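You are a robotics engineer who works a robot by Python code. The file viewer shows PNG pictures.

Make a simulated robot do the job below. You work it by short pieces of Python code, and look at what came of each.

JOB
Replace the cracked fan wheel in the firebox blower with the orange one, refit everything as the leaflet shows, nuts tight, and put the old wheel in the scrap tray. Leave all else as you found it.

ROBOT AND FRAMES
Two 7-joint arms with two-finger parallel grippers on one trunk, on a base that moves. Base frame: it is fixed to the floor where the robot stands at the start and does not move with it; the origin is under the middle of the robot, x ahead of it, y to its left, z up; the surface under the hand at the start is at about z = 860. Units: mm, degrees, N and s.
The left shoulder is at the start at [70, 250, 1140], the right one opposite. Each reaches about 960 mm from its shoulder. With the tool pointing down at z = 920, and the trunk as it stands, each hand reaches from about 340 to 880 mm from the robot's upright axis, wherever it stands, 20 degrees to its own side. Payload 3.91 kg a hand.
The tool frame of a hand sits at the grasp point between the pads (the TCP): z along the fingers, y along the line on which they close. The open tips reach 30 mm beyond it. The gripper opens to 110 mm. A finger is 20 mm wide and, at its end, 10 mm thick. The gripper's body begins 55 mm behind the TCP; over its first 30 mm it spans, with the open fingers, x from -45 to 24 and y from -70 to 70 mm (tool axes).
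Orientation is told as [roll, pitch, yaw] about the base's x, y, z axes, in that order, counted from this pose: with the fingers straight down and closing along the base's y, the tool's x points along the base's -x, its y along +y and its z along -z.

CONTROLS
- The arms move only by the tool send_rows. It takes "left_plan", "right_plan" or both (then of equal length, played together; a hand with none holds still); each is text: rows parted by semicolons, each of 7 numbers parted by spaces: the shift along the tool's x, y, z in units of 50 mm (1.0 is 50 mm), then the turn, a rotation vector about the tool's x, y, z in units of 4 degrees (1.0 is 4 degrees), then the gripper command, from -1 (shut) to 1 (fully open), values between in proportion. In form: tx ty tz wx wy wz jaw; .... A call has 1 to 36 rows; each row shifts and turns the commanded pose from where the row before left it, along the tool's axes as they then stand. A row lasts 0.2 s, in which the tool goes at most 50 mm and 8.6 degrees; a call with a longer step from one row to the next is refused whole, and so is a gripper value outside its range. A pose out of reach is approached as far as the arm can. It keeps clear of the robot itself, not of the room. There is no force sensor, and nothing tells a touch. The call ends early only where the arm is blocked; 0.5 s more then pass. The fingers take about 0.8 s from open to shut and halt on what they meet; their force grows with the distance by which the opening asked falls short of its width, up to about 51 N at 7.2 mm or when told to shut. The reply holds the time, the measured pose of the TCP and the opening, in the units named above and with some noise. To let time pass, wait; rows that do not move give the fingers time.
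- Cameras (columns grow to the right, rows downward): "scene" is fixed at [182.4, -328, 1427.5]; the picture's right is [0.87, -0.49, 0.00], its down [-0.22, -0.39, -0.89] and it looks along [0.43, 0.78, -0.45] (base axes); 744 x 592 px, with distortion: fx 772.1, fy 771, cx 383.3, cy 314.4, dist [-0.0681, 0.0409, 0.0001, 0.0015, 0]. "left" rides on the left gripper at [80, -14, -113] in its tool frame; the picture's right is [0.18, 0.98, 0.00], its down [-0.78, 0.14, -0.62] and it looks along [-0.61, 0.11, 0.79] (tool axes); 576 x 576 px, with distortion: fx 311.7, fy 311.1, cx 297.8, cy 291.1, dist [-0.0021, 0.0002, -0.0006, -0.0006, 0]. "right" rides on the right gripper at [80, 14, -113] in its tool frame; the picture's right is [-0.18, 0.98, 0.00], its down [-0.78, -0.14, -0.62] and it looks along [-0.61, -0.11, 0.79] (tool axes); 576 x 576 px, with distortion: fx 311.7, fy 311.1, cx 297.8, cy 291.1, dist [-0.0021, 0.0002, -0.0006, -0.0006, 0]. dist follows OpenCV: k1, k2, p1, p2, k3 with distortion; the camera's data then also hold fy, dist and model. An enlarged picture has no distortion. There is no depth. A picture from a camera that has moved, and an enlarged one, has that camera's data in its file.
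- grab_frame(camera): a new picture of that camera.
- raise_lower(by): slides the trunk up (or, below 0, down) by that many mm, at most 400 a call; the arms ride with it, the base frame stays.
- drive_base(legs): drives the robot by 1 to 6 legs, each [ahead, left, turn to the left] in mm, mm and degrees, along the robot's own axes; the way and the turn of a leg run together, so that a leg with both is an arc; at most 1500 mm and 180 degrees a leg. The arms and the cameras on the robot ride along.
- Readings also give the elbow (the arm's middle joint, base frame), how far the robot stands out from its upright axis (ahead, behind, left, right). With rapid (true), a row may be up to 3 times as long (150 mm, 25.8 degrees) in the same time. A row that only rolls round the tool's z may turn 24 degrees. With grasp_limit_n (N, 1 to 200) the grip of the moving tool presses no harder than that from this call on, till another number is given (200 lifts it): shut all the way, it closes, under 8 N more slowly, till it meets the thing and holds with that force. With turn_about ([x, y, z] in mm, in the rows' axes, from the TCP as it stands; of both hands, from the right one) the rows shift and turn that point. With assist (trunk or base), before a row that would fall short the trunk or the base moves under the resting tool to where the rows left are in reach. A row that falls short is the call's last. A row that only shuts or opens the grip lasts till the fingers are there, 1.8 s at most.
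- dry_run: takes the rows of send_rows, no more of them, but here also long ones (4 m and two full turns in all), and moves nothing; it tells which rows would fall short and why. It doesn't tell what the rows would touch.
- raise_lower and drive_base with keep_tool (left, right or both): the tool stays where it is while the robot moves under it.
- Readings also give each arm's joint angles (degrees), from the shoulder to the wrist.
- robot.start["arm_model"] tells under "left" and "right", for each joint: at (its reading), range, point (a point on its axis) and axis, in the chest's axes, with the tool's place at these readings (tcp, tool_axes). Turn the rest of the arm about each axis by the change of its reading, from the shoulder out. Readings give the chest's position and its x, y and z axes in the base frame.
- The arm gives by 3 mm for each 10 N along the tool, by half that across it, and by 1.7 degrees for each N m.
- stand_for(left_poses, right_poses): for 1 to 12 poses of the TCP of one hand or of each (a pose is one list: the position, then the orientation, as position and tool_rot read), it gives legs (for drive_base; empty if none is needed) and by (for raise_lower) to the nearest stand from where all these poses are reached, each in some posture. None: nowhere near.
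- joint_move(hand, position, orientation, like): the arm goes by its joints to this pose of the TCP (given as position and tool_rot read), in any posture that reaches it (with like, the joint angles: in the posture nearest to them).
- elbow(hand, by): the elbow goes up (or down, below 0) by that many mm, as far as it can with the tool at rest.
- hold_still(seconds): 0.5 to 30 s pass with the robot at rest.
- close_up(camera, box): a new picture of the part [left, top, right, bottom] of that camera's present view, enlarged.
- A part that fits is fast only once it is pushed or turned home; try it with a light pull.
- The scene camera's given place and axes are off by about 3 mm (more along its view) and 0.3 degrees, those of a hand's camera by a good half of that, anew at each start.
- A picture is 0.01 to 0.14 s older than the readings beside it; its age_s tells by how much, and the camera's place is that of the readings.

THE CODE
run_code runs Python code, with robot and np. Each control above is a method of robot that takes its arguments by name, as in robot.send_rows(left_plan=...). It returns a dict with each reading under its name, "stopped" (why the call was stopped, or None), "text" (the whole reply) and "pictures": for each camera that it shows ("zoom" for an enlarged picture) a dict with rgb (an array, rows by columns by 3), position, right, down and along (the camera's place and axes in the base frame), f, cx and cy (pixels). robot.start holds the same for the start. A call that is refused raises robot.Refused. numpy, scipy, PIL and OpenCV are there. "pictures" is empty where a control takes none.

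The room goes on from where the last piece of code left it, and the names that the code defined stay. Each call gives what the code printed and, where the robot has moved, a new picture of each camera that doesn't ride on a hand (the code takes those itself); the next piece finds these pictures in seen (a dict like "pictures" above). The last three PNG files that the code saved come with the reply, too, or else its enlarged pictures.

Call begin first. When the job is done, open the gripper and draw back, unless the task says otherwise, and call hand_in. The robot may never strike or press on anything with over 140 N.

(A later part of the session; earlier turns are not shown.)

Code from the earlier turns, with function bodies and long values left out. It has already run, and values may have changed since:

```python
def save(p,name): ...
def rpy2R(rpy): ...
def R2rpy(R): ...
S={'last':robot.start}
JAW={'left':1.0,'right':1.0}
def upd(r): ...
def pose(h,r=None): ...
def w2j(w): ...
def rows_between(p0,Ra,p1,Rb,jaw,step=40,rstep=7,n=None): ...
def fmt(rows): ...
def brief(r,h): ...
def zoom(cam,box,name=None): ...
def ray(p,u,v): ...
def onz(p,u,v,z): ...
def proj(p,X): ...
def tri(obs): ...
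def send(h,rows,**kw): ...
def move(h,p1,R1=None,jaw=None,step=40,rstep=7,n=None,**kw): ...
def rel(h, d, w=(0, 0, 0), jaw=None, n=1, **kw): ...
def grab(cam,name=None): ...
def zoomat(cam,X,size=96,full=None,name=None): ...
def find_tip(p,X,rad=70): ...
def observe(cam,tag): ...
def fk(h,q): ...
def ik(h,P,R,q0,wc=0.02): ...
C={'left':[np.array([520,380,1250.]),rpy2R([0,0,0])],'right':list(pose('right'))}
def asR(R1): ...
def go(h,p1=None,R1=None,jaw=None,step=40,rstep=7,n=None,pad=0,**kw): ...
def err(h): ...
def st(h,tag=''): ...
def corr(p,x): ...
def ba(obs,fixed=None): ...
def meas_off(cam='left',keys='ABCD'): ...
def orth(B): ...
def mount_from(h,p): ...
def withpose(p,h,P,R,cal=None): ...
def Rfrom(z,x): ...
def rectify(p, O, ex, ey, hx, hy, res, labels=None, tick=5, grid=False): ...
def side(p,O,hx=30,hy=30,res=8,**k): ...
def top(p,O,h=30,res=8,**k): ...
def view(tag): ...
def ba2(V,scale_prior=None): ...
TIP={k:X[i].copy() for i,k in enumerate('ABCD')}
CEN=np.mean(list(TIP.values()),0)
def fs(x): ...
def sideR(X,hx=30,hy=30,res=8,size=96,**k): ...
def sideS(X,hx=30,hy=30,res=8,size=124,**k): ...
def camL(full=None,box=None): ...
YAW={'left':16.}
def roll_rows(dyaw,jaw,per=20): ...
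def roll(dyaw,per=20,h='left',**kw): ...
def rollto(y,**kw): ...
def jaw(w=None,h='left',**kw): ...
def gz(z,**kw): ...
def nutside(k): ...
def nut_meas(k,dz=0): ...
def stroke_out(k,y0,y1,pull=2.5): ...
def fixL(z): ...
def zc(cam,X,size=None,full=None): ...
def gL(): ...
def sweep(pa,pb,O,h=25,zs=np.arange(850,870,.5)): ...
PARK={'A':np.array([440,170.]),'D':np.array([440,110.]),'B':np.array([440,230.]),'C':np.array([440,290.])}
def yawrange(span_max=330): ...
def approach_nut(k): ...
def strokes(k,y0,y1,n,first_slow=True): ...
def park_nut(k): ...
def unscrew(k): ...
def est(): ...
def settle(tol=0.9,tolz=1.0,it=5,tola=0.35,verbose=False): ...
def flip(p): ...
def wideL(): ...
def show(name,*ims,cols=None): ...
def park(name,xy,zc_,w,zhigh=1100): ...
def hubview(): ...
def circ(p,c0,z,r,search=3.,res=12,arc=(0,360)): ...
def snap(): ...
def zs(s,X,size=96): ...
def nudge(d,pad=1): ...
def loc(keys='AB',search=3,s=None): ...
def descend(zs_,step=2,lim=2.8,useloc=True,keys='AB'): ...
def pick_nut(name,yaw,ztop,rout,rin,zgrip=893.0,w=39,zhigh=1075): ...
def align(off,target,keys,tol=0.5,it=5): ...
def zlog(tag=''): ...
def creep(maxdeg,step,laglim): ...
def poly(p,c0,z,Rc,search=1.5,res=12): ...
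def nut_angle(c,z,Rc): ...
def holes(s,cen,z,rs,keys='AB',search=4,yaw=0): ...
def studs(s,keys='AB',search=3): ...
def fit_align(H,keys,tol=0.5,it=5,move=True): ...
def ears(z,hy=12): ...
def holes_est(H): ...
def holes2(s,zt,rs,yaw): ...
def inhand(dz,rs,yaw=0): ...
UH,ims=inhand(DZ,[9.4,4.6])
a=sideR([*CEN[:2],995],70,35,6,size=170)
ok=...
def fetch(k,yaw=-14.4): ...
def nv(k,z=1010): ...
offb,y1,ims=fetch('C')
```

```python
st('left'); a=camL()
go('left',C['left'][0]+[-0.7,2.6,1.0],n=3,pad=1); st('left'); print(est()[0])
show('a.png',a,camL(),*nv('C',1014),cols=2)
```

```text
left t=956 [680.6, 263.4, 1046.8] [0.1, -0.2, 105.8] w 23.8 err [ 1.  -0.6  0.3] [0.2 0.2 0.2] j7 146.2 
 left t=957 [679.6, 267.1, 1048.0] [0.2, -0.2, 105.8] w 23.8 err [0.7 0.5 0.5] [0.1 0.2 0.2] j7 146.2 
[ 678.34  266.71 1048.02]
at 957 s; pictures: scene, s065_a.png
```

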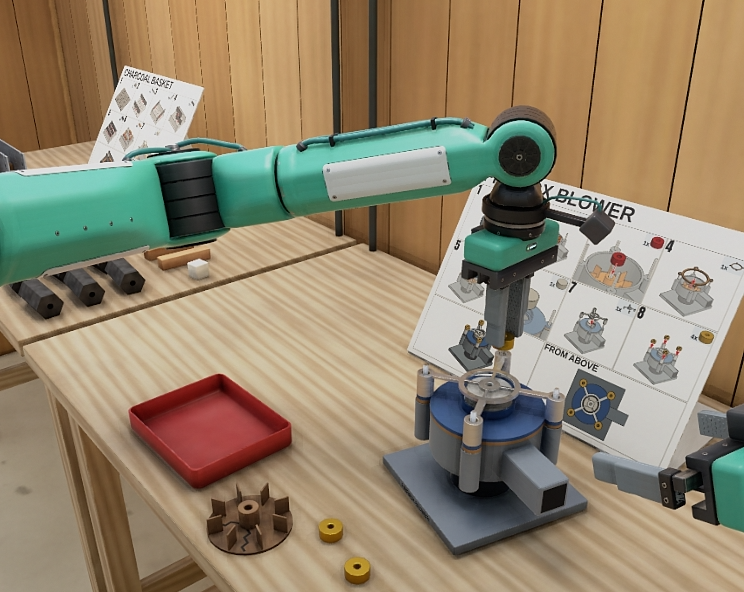

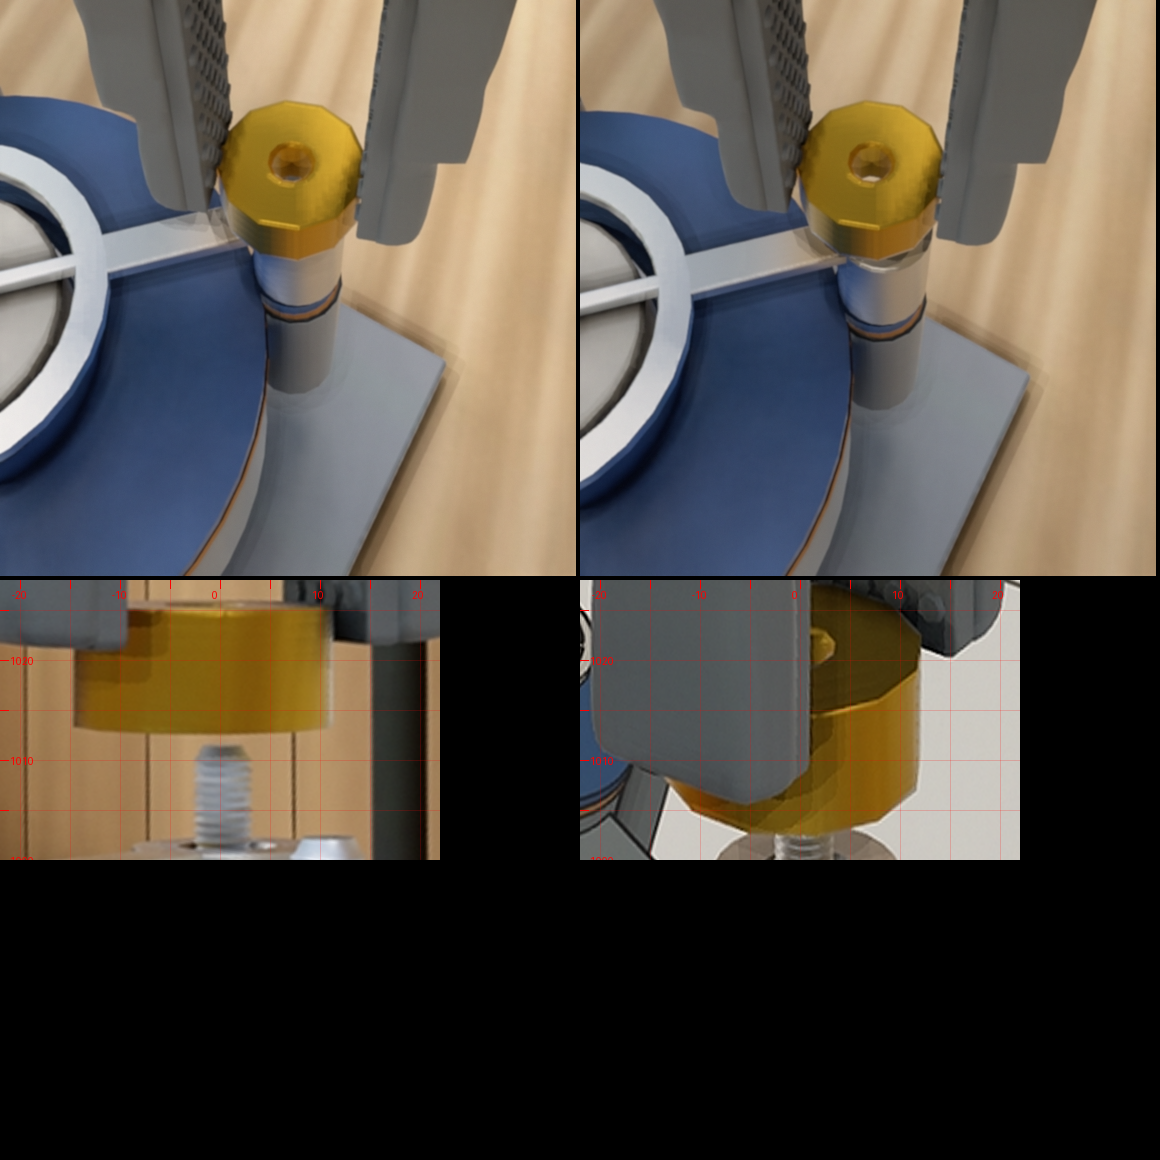

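```python
go('left',C['left'][0]+[1.1,0.3,0],n=2,pad=1); print(est()[0])
show('a.png',*nv('C',1014),cols=2)
```

```text
[ 679.98  266.84 1048.05]
at 958 s; pictures: scene, s066_a.png
```

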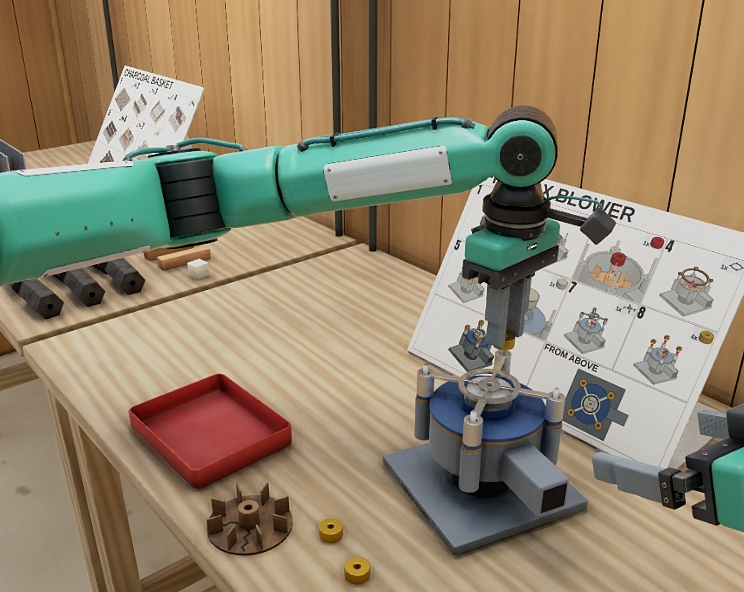

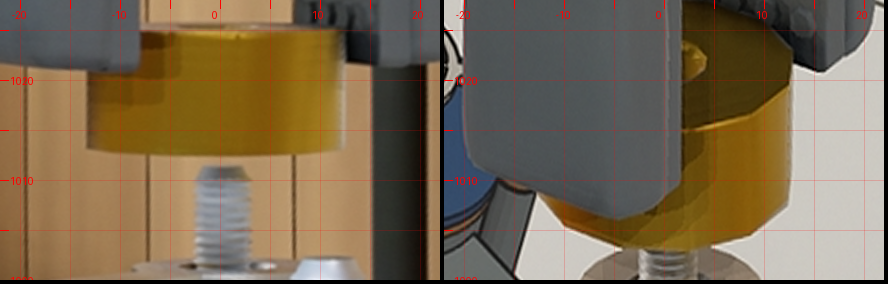

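```python
nudge([0.4,0.3,-1.5]); ok=descend([1044,1042,1040,1038.5],step=1,useloc=False,lim=2.5)
show('a.png',*nv('C',1010),camL(),cols=3)
```

```text
1044 [ 679.4  267.2 1046.1] e [-1.  -0.   2.1]
1042 [ 679.9  267.2 1042.6] e [-0.5  0.   0.6]
1040 [ 678.8  266.6 1040.3] e [-1.7 -0.6  0.3]
1038.5 [ 679.6  265.6 1039.8] e [-0.8 -1.6  1.3]
at 962 s; pictures: scene, s067_a.png
```

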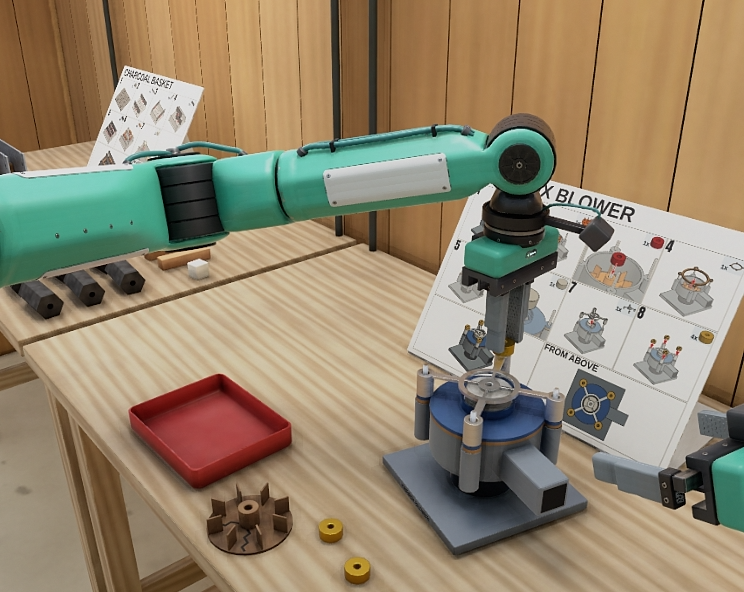

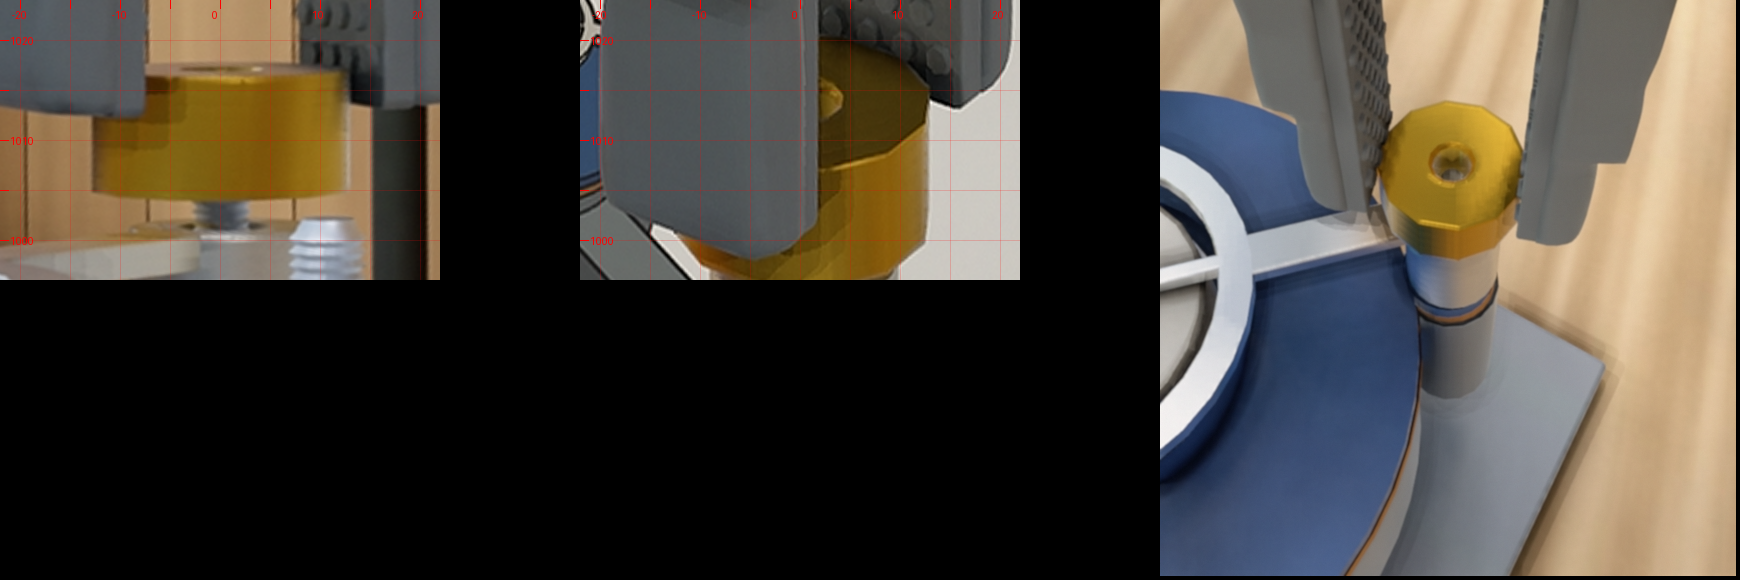

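```python
IN={k:0. for k in 'ABCD'}
def regrip(k,y1,z):
    if JAW['left']<-0.9: jaw(35)
    rollto(y1,per=24); go('left',[*TIP[k][:2],z],pad=1); settle(tol=0.9,tolz=0.9,it=3); jaw()
def first_stroke(k,y1):
    z0=est()[0][2]; gz(C['left'][0][2]-1.8,pad=1)
    for j in range(3): roll(-100,per=14); zlog()
    IN[k]=300; z0=est()[0][2]; zc_=C['left'][0][2]
    gz(zc_+5,pad=1); z1=est()[0][2]; print('pull: moved',round(z1-z0,1)); gz(zc_+1)
    return z1-z0<1.8
gz(1040); regrip('C',y1,1034.7); a=nv('C',1006)
print(first_stroke('C',y1))
show('a.png',*a,*nv('C',1006),camL(),cols=4)
```

```text
yaw 5.6 P [ 679.7  268.  1035.2] e [-0.4  0.2  2.3] lag 0.2 w 24.0
 yaw -94.4 P [ 679.4  268.2 1035.4] e [-0.7  0.5  2.5] lag 0.1 w 24.0
 yaw -194.4 P [ 680.   268.1 1034.8] e [-0.1  0.4  1.9] lag 0.0 w 24.0
pull: moved 0.0
True
at 973 s; pictures: scene, s068_a.png
```

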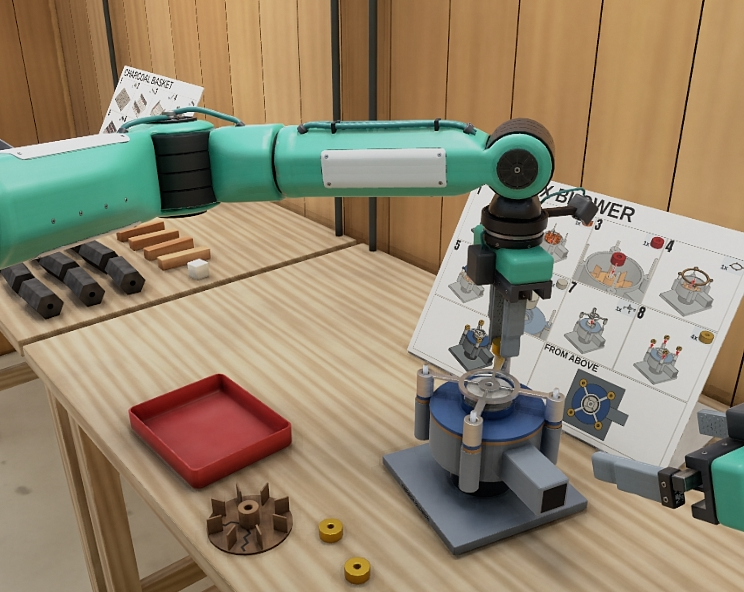

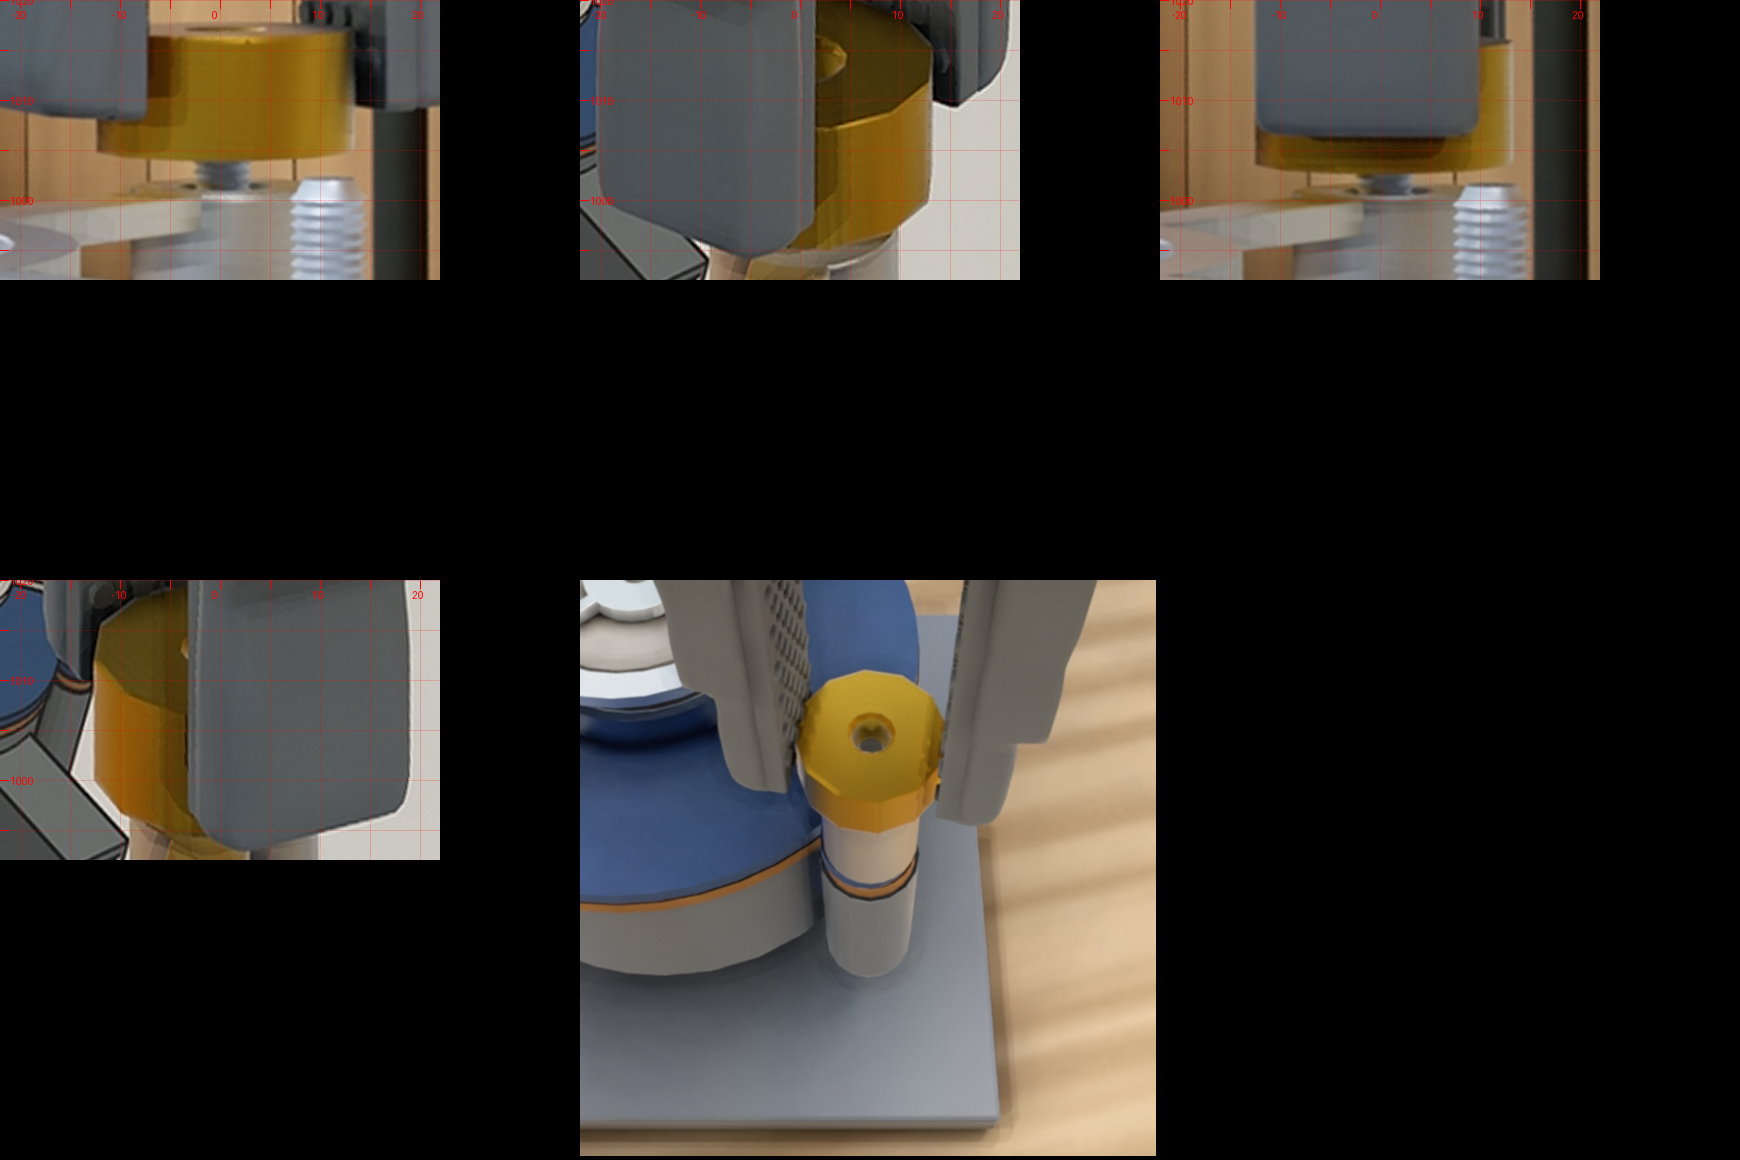

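```python
def rundown(k,y1):
    while IN[k]<1199:
        regrip(k,y1,1031+(1440-IN[k]-150)/360)
        for j in range(3):
            roll(-100,per=20); IN[k]+=100; lag=err('left')[1][2]
            if lag>0.8: print('lag early',lag,IN[k]); return
        zlog('%s %d'%(k,IN[k]))
    im=camL(); jaw(35); gz(1060,step=12); return im
im0=rundown('C',y1)
def pick2(k,yaw):
    gz(1085,step=25); rollto(yaw,per=24); go('left',[*PARK[k],1085],jaw=w2j(38)); gz(915,step=30,pad=1); settle(tol=1.2,tolz=1.0)
    for i in range(3):
        s=snap(); c,im=circ(zs(s,[*PARK[k],872.3]),PARK[k],872.3,[12.7,4.5],search=5); e=c-s['P'][:2]; print(' nut',c.round(1),'e',e.round(2))
        if np.hypot(*e)<0.7: break
        nudge([*(e*0.9),0])
    gz(897,step=8); gz(892,step=3,pad=1); P=est()[0]; print(' z',P[2].round(1))
    if P[2]>892.6: nudge([0,0,891.8-P[2]]); P=est()[0]; print(' z',P[2].round(1))
    jaw(); Pg=est()[0]; st('left','grip'); gz(925,step=6,pad=1)
    s=snap(); zt=s['P'][2]-(Pg[2]-872.3); c,im2=circ(zs(s,[*s['P'][:2],zt]),s['P'],zt,[12.7,4.5]); off=s['R'].T@(np.r_[c,zt]-s['P']); print(' in tool',off)
    return off+[0,0,12.3],[im,im2,camL()]
def fetch(k,yaw):
    offb,ims=pick2(k,yaw)
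    gz(1075,step=20); go('left',[*TIP[k][:2],1075],step=20); o=S['last']['left_joint angles'][6]-YAW['left']
    y1=yaw+30*np.floor((165-o-yaw)/30); rollto(y1,per=15)
    go('left',np.r_[TIP[k][:2]-(C['left'][1]@offb)[:2],1014+offb[2]],step=8,pad=1); settle(tol=0.8,it=3)
    s=snap(); print('hover err',(s['P']+s['R']@offb-TIP[k]).round(2),'y1',y1,'j7',S['last']['left_joint angles'][6],'w',S['last']['left_gripper_width'])
    return offb,y1,ims+[camL()]
YT={'C':y1}
offb,y1,ims=fetch('A',15.6); YT['A']=y1
show('a.png',im0,*ims[2:],*nv('A',1014),cols=3)
```

```text
C 600 yaw -194.4 P [ 678.8  268.1 1033.4] e [-1.3  0.4 -0.4] lag 0.3 w 23.9
C 900 yaw -194.4 P [ 680.3  268.2 1032. ] e [ 0.2  0.5 -0.9] lag -0.0 w 24.0
C 1200 yaw -194.4 P [ 681.3  267.8 1031.9] e [ 1.2  0.1 -0.1] lag -0.1 w 24.2
 nut [438.4 169.3] e [-1.69 -0.36]
 nut [439.7 169.5] e [-0.39 -0.41]
 z 891.6
grip left t=1018 [439.1, 169.6, 891.8] [-0.1, -0.2, 15.5] w 24.3 err [ 0.6 -0.1 -0.2] [-0.  -0.2 -0.1] j7 92.3 
 in tool [ 0.52 -0.1  20.28]
hover err [-0.12 -0.28  5.7 ] y1 75.6 j7 138.8 w 24.3
at 1027 s; pictures: scene, s069_a.png
```

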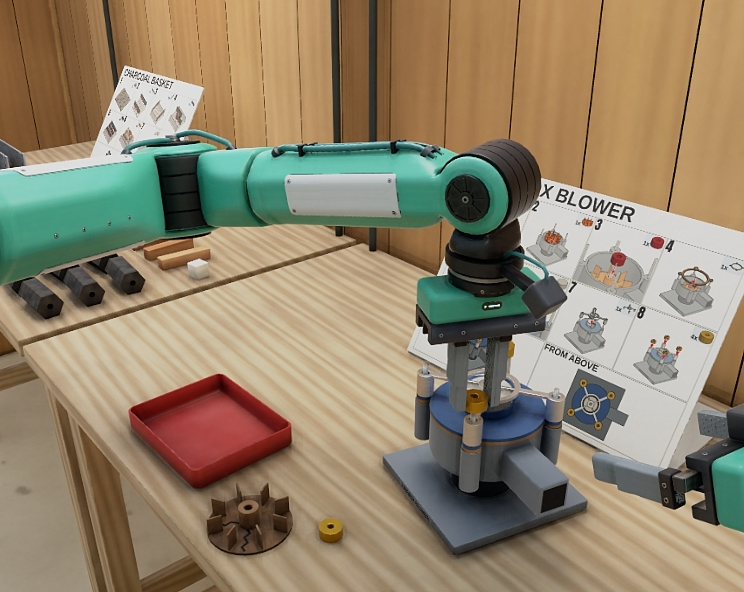

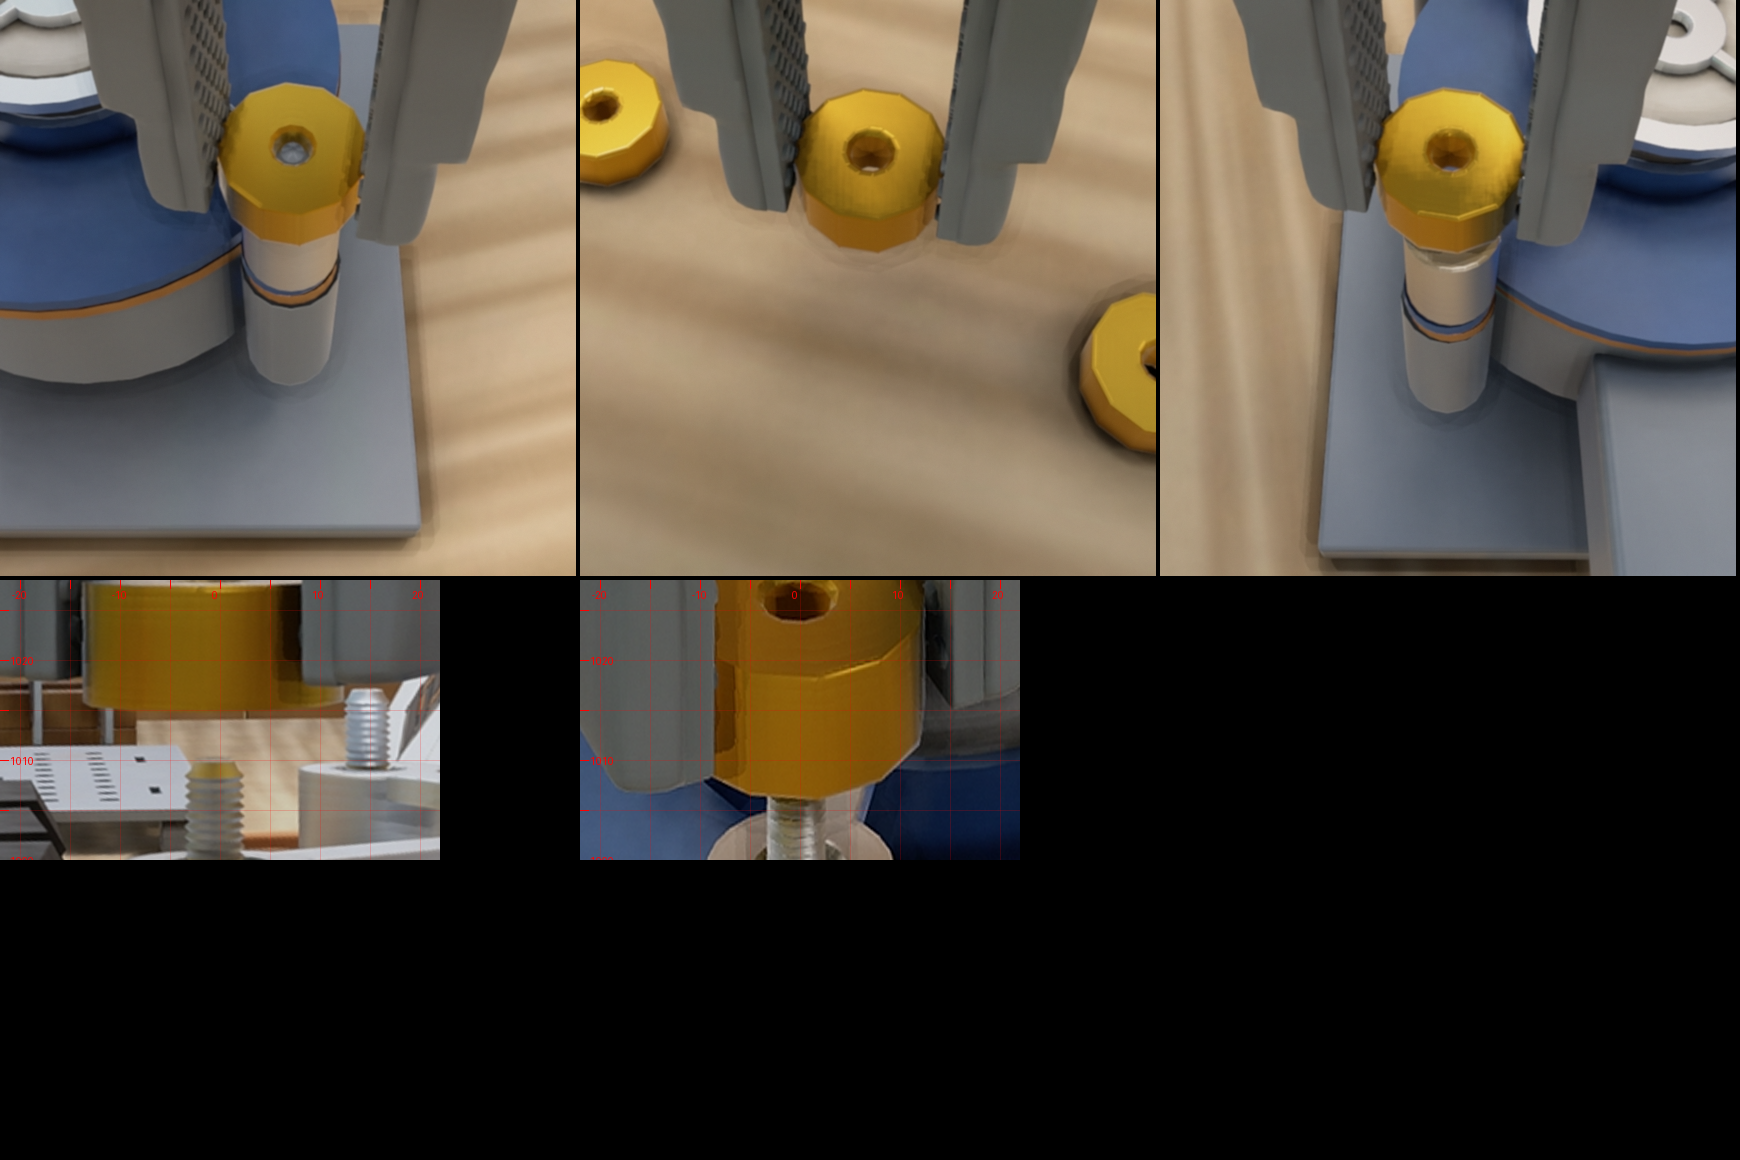

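```python
def seat(k,offb):
    zt=1002+offb[2]
    for z in (zt+7,zt+5,zt+3,zt+1.5,zt):
        gz(z,step=2,pad=1); P=est()[0]; e=P[2]-z; print(' z %.1f e %.1f'%(z,e))
        if e>2.2:
            roll(-10,per=5); roll(10,per=5); P=est()[0]; e=P[2]-z; print('  wiggled e %.1f'%e)
            if e>2.2: return False
    return True
ok=seat('A',offb); a=nv('A',1006)
if ok:
    ok=first_stroke('A',y1); print(ok)
    if ok: a.append(rundown('A',y1))
show('a.png',*a,*nv('A',1006),cols=3)
```

```text
z 1041.6 e -0.7
 z 1039.6 e 0.1
 z 1037.6 e 0.6
 z 1036.1 e 0.6
 z 1034.6 e 0.6
 yaw -24.4 P [ 573.5  175.4 1034.3] e [0.2 0.1 1.6] lag -0.1 w 24.3
 yaw -124.4 P [ 572.7  174.8 1033. ] e [-0.6 -0.4  0.2] lag -0.0 w 24.3
 yaw -224.4 P [ 572.3  175.8 1033.3] e [-1.   0.6  0.5] lag 0.2 w 24.3
pull: moved -0.2
True
A 600 yaw -224.4 P [ 573.   175.3 1034.1] e [-0.2  0.6  0.3] lag 0.1 w 24.2
A 900 yaw -224.4 P [ 573.   175.3 1032.7] e [-0.2  0.6 -0.2] lag -0.2 w 24.2
A 1200 yaw -224.4 P [ 574.4  174.6 1031.4] e [ 1.2 -0.1 -0.7] lag 0.1 w 23.9
at 1072 s; pictures: scene, s070_a.png
```

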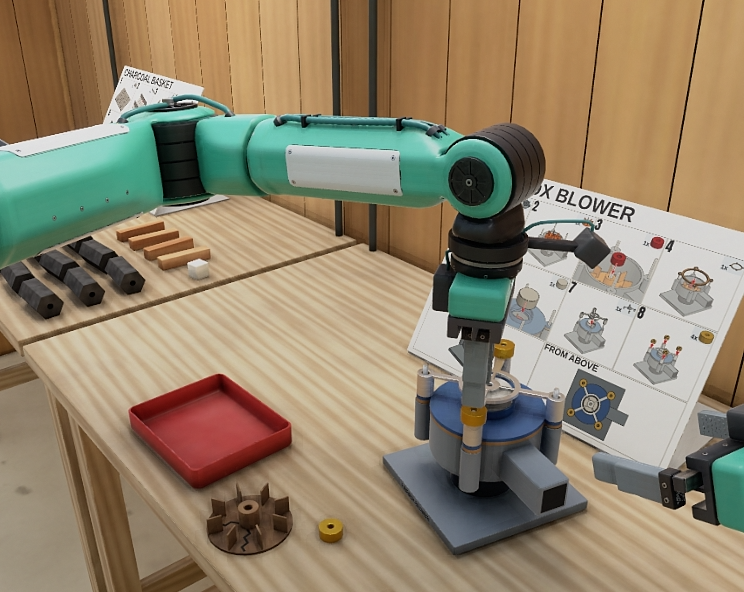

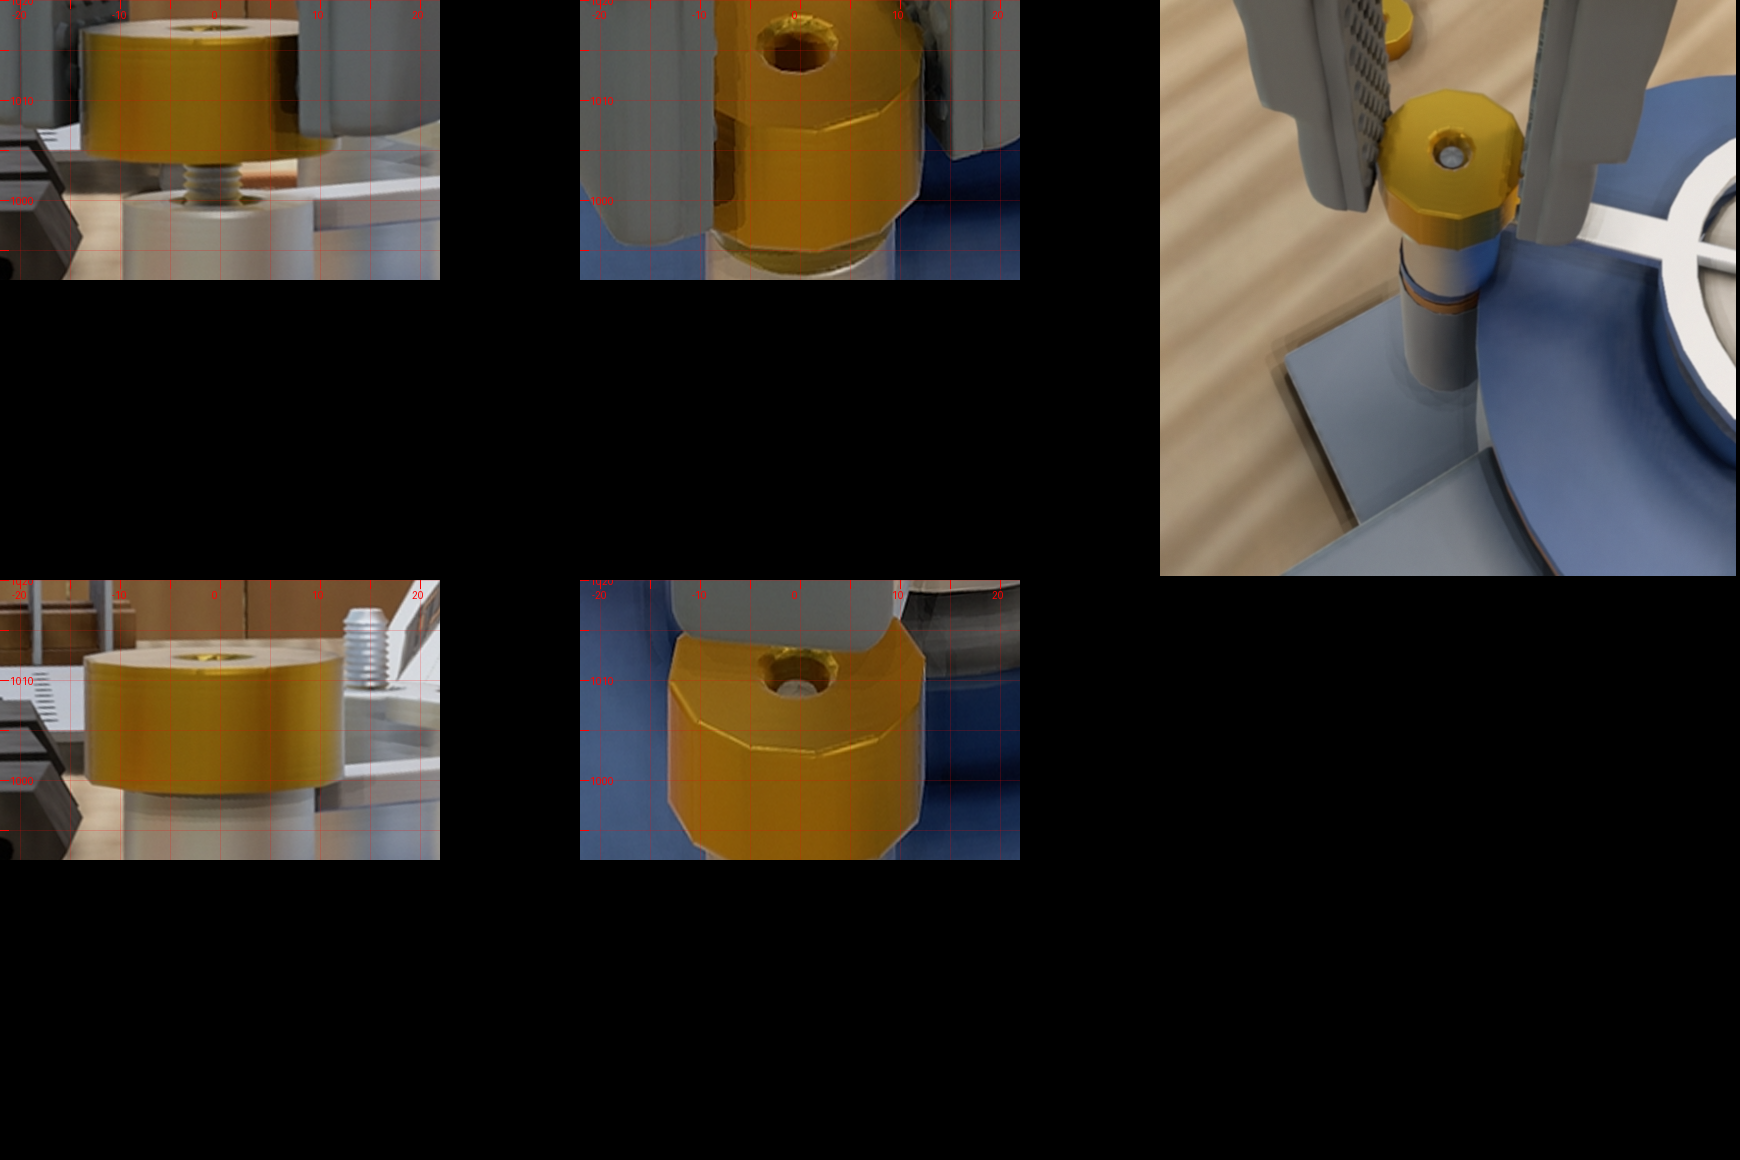

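```python
offb,y1,ims=fetch('B',-14.4); YT['B']=y1
show('a.png',*ims[2:],*nv('B',1014),cols=2)
```

```text
nut [441.1 233.2] e [0.11 3.8 ]
 nut [442.2 233.5] e [0.92 0.14]
 nut [441.  233.4] e [-0.49  1.17]
 z 893.4
 z 890.0
grip left t=1084 [440.7, 234.0, 891.3] [0.0, 0.0, -14.4] w 24.2 err [ 0.2 -0.6  0.9] [ 0.  0. -0.] j7 55.9 
 in tool [-0.38 -0.06 18.4 ]
hover err [ 0.87 -0.11  5.53] y1 105.6 j7 157.4 w 24.2
at 1093 s; pictures: scene, s071_a.png
```

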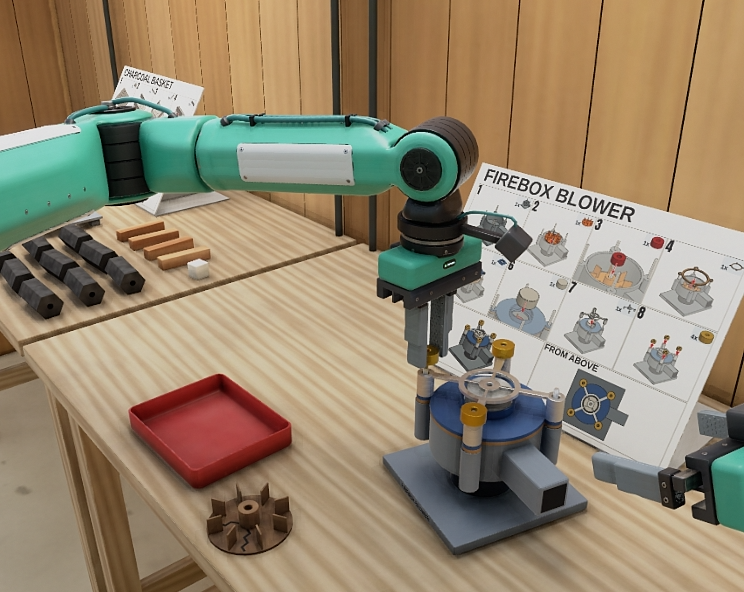

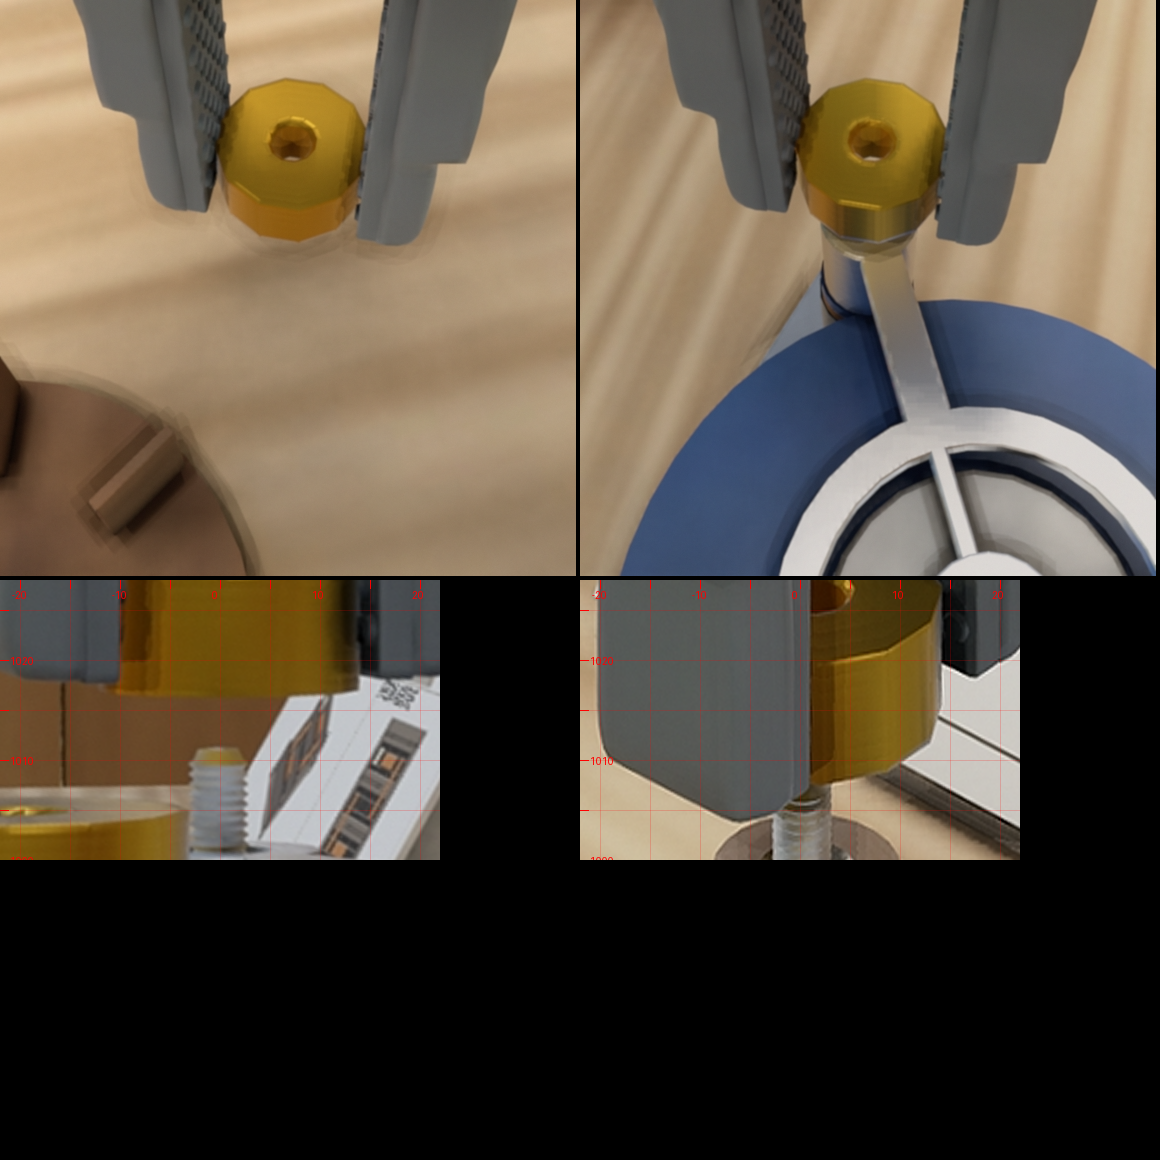

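```python
nudge([-0.9,0,-2])
ok=seat('B',offb); a=nv('B',1006)
if ok:
    ok=first_stroke('B',y1); print(ok)
    if ok: a.append(rundown('B',y1))
show('a.png',*a,*nv('B',1006),cols=3)
```

```text
z 1039.7 e 0.7
 z 1037.7 e 0.8
 z 1035.7 e 0.3
 z 1034.2 e 1.8
 z 1032.7 e -0.2
 yaw 5.6 P [ 579.3  275.3 1032.6] e [0.1 1.1 1.7] lag 0.2 w 24.2
 yaw -94.4 P [ 579.4  275.2 1032.4] e [0.2 1.  1.5] lag 0.3 w 24.2
 yaw -194.4 P [ 581.   274.3 1032.7] e [1.8 0.  1.8] lag 0.6 w 24.2
pull: moved 0.3
True
B 600 yaw -194.4 P [ 580.8  274.7 1032.1] e [ 0.8  0.1 -1.7] lag 0.1 w 24.0
B 900 yaw -194.4 P [ 580.1  274.5 1032.5] e [ 0.  -0.1 -0.4] lag 0.1 w 23.8
B 1200 yaw -194.4 P [ 580.4  274.8 1030.5] e [ 0.3  0.2 -1.6] lag 0.2 w 24.3
at 1137 s; pictures: scene, s072_a.png
```

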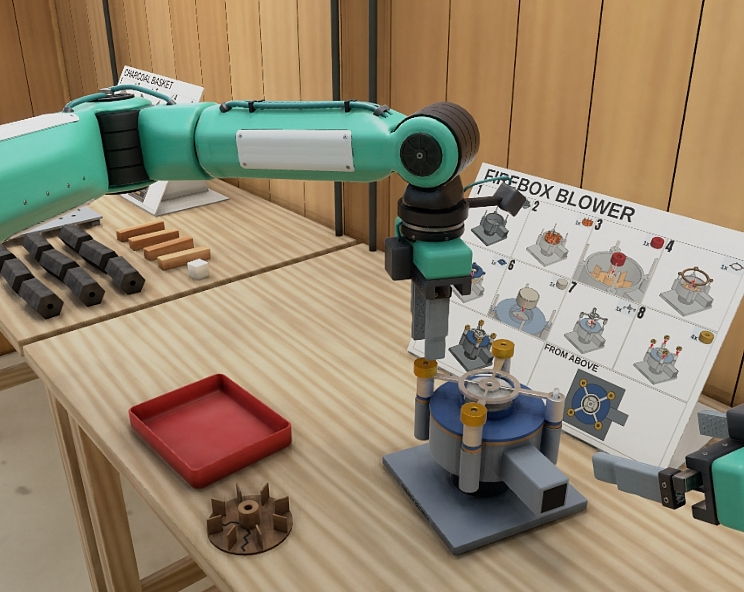

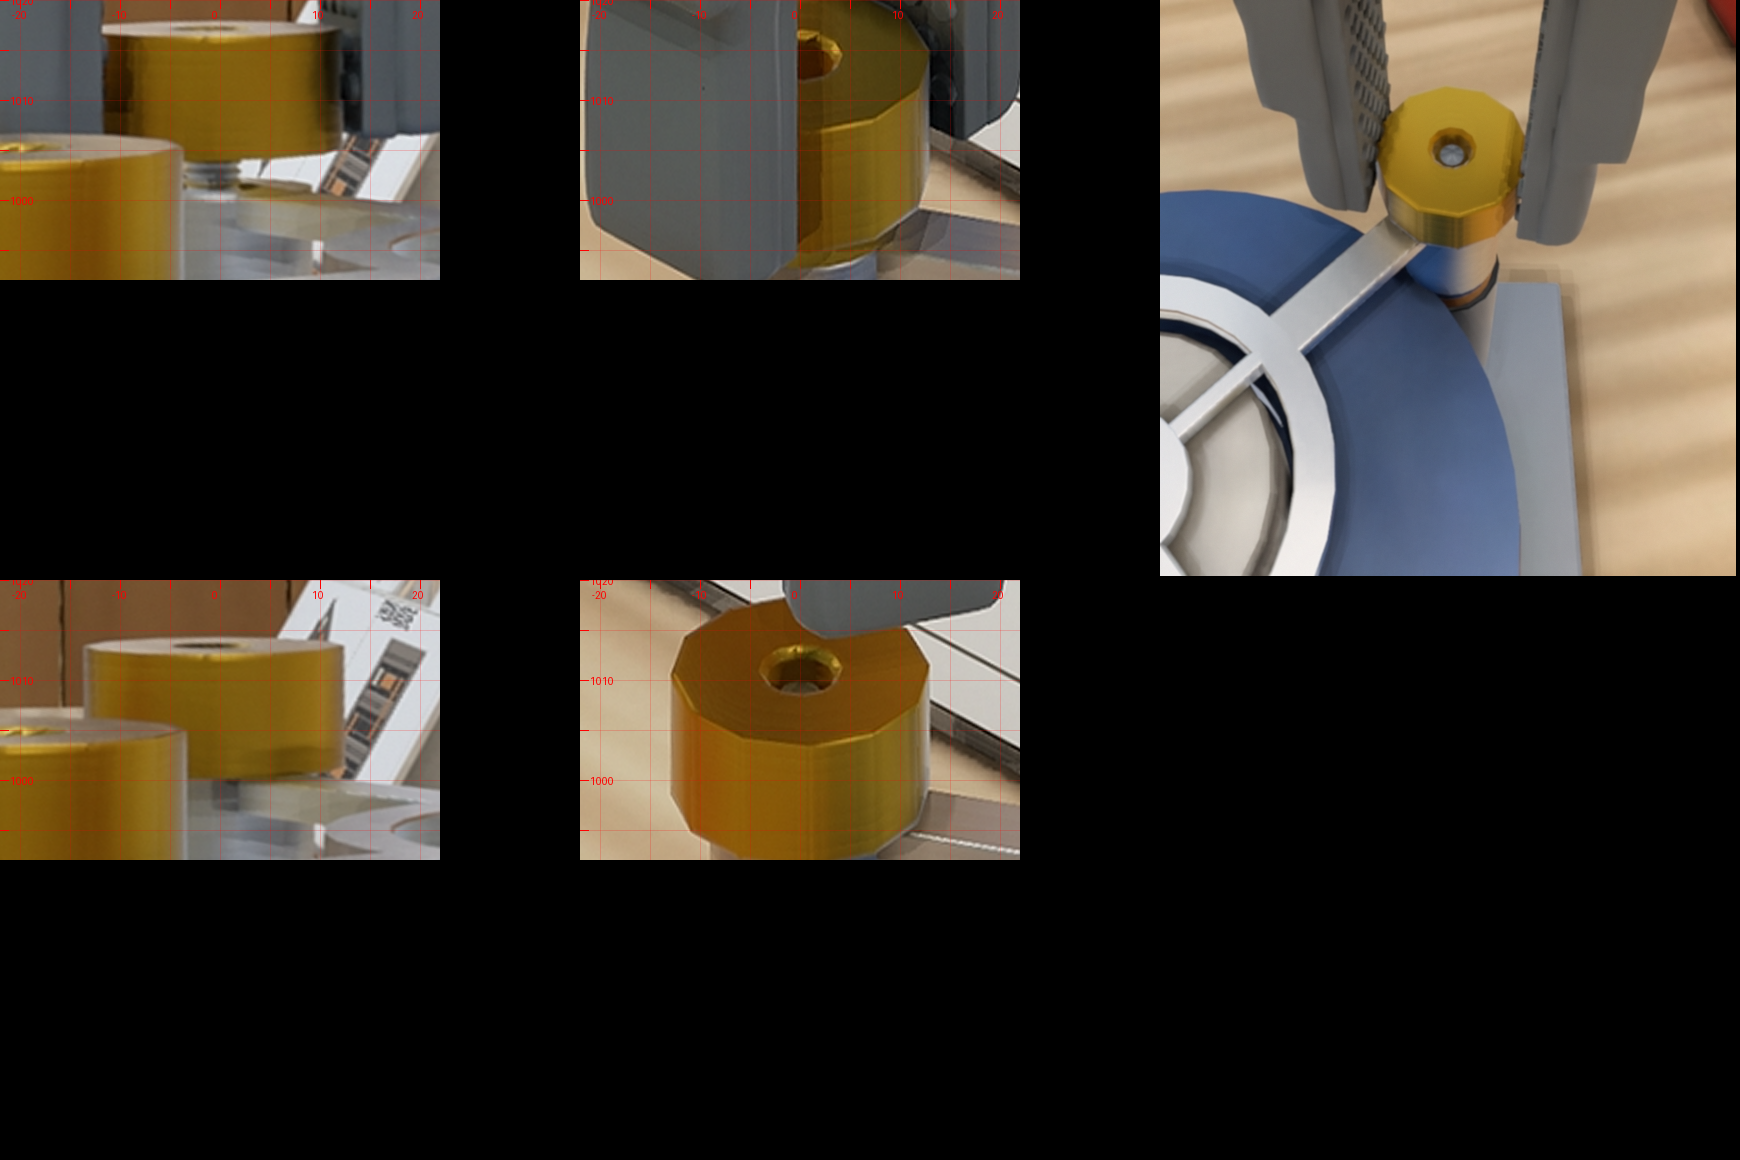

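```python
offb,y1,ims=fetch('D',15.9); YT['D']=y1
show('a.png',*ims[2:],*nv('D',1014),cols=2)
```

```text
nut [439.7 109.5] e [-0.09  0.78]
 nut [439.8 109.4] e [0.01 0.24]
 z 891.8
grip left t=1150 [440.2, 109.7, 892.2] [0.2, 0.2, 15.8] w 23.8 err [ 0.3 -1.   0.2] [ 0.1  0.2 -0.1] j7 99.2 
 in tool [-0.02 -0.06 19.69]
hover err [0.6  1.09 7.33] y1 105.9 j7 156.4 w 23.8
at 1161 s; pictures: scene, s073_a.png
```

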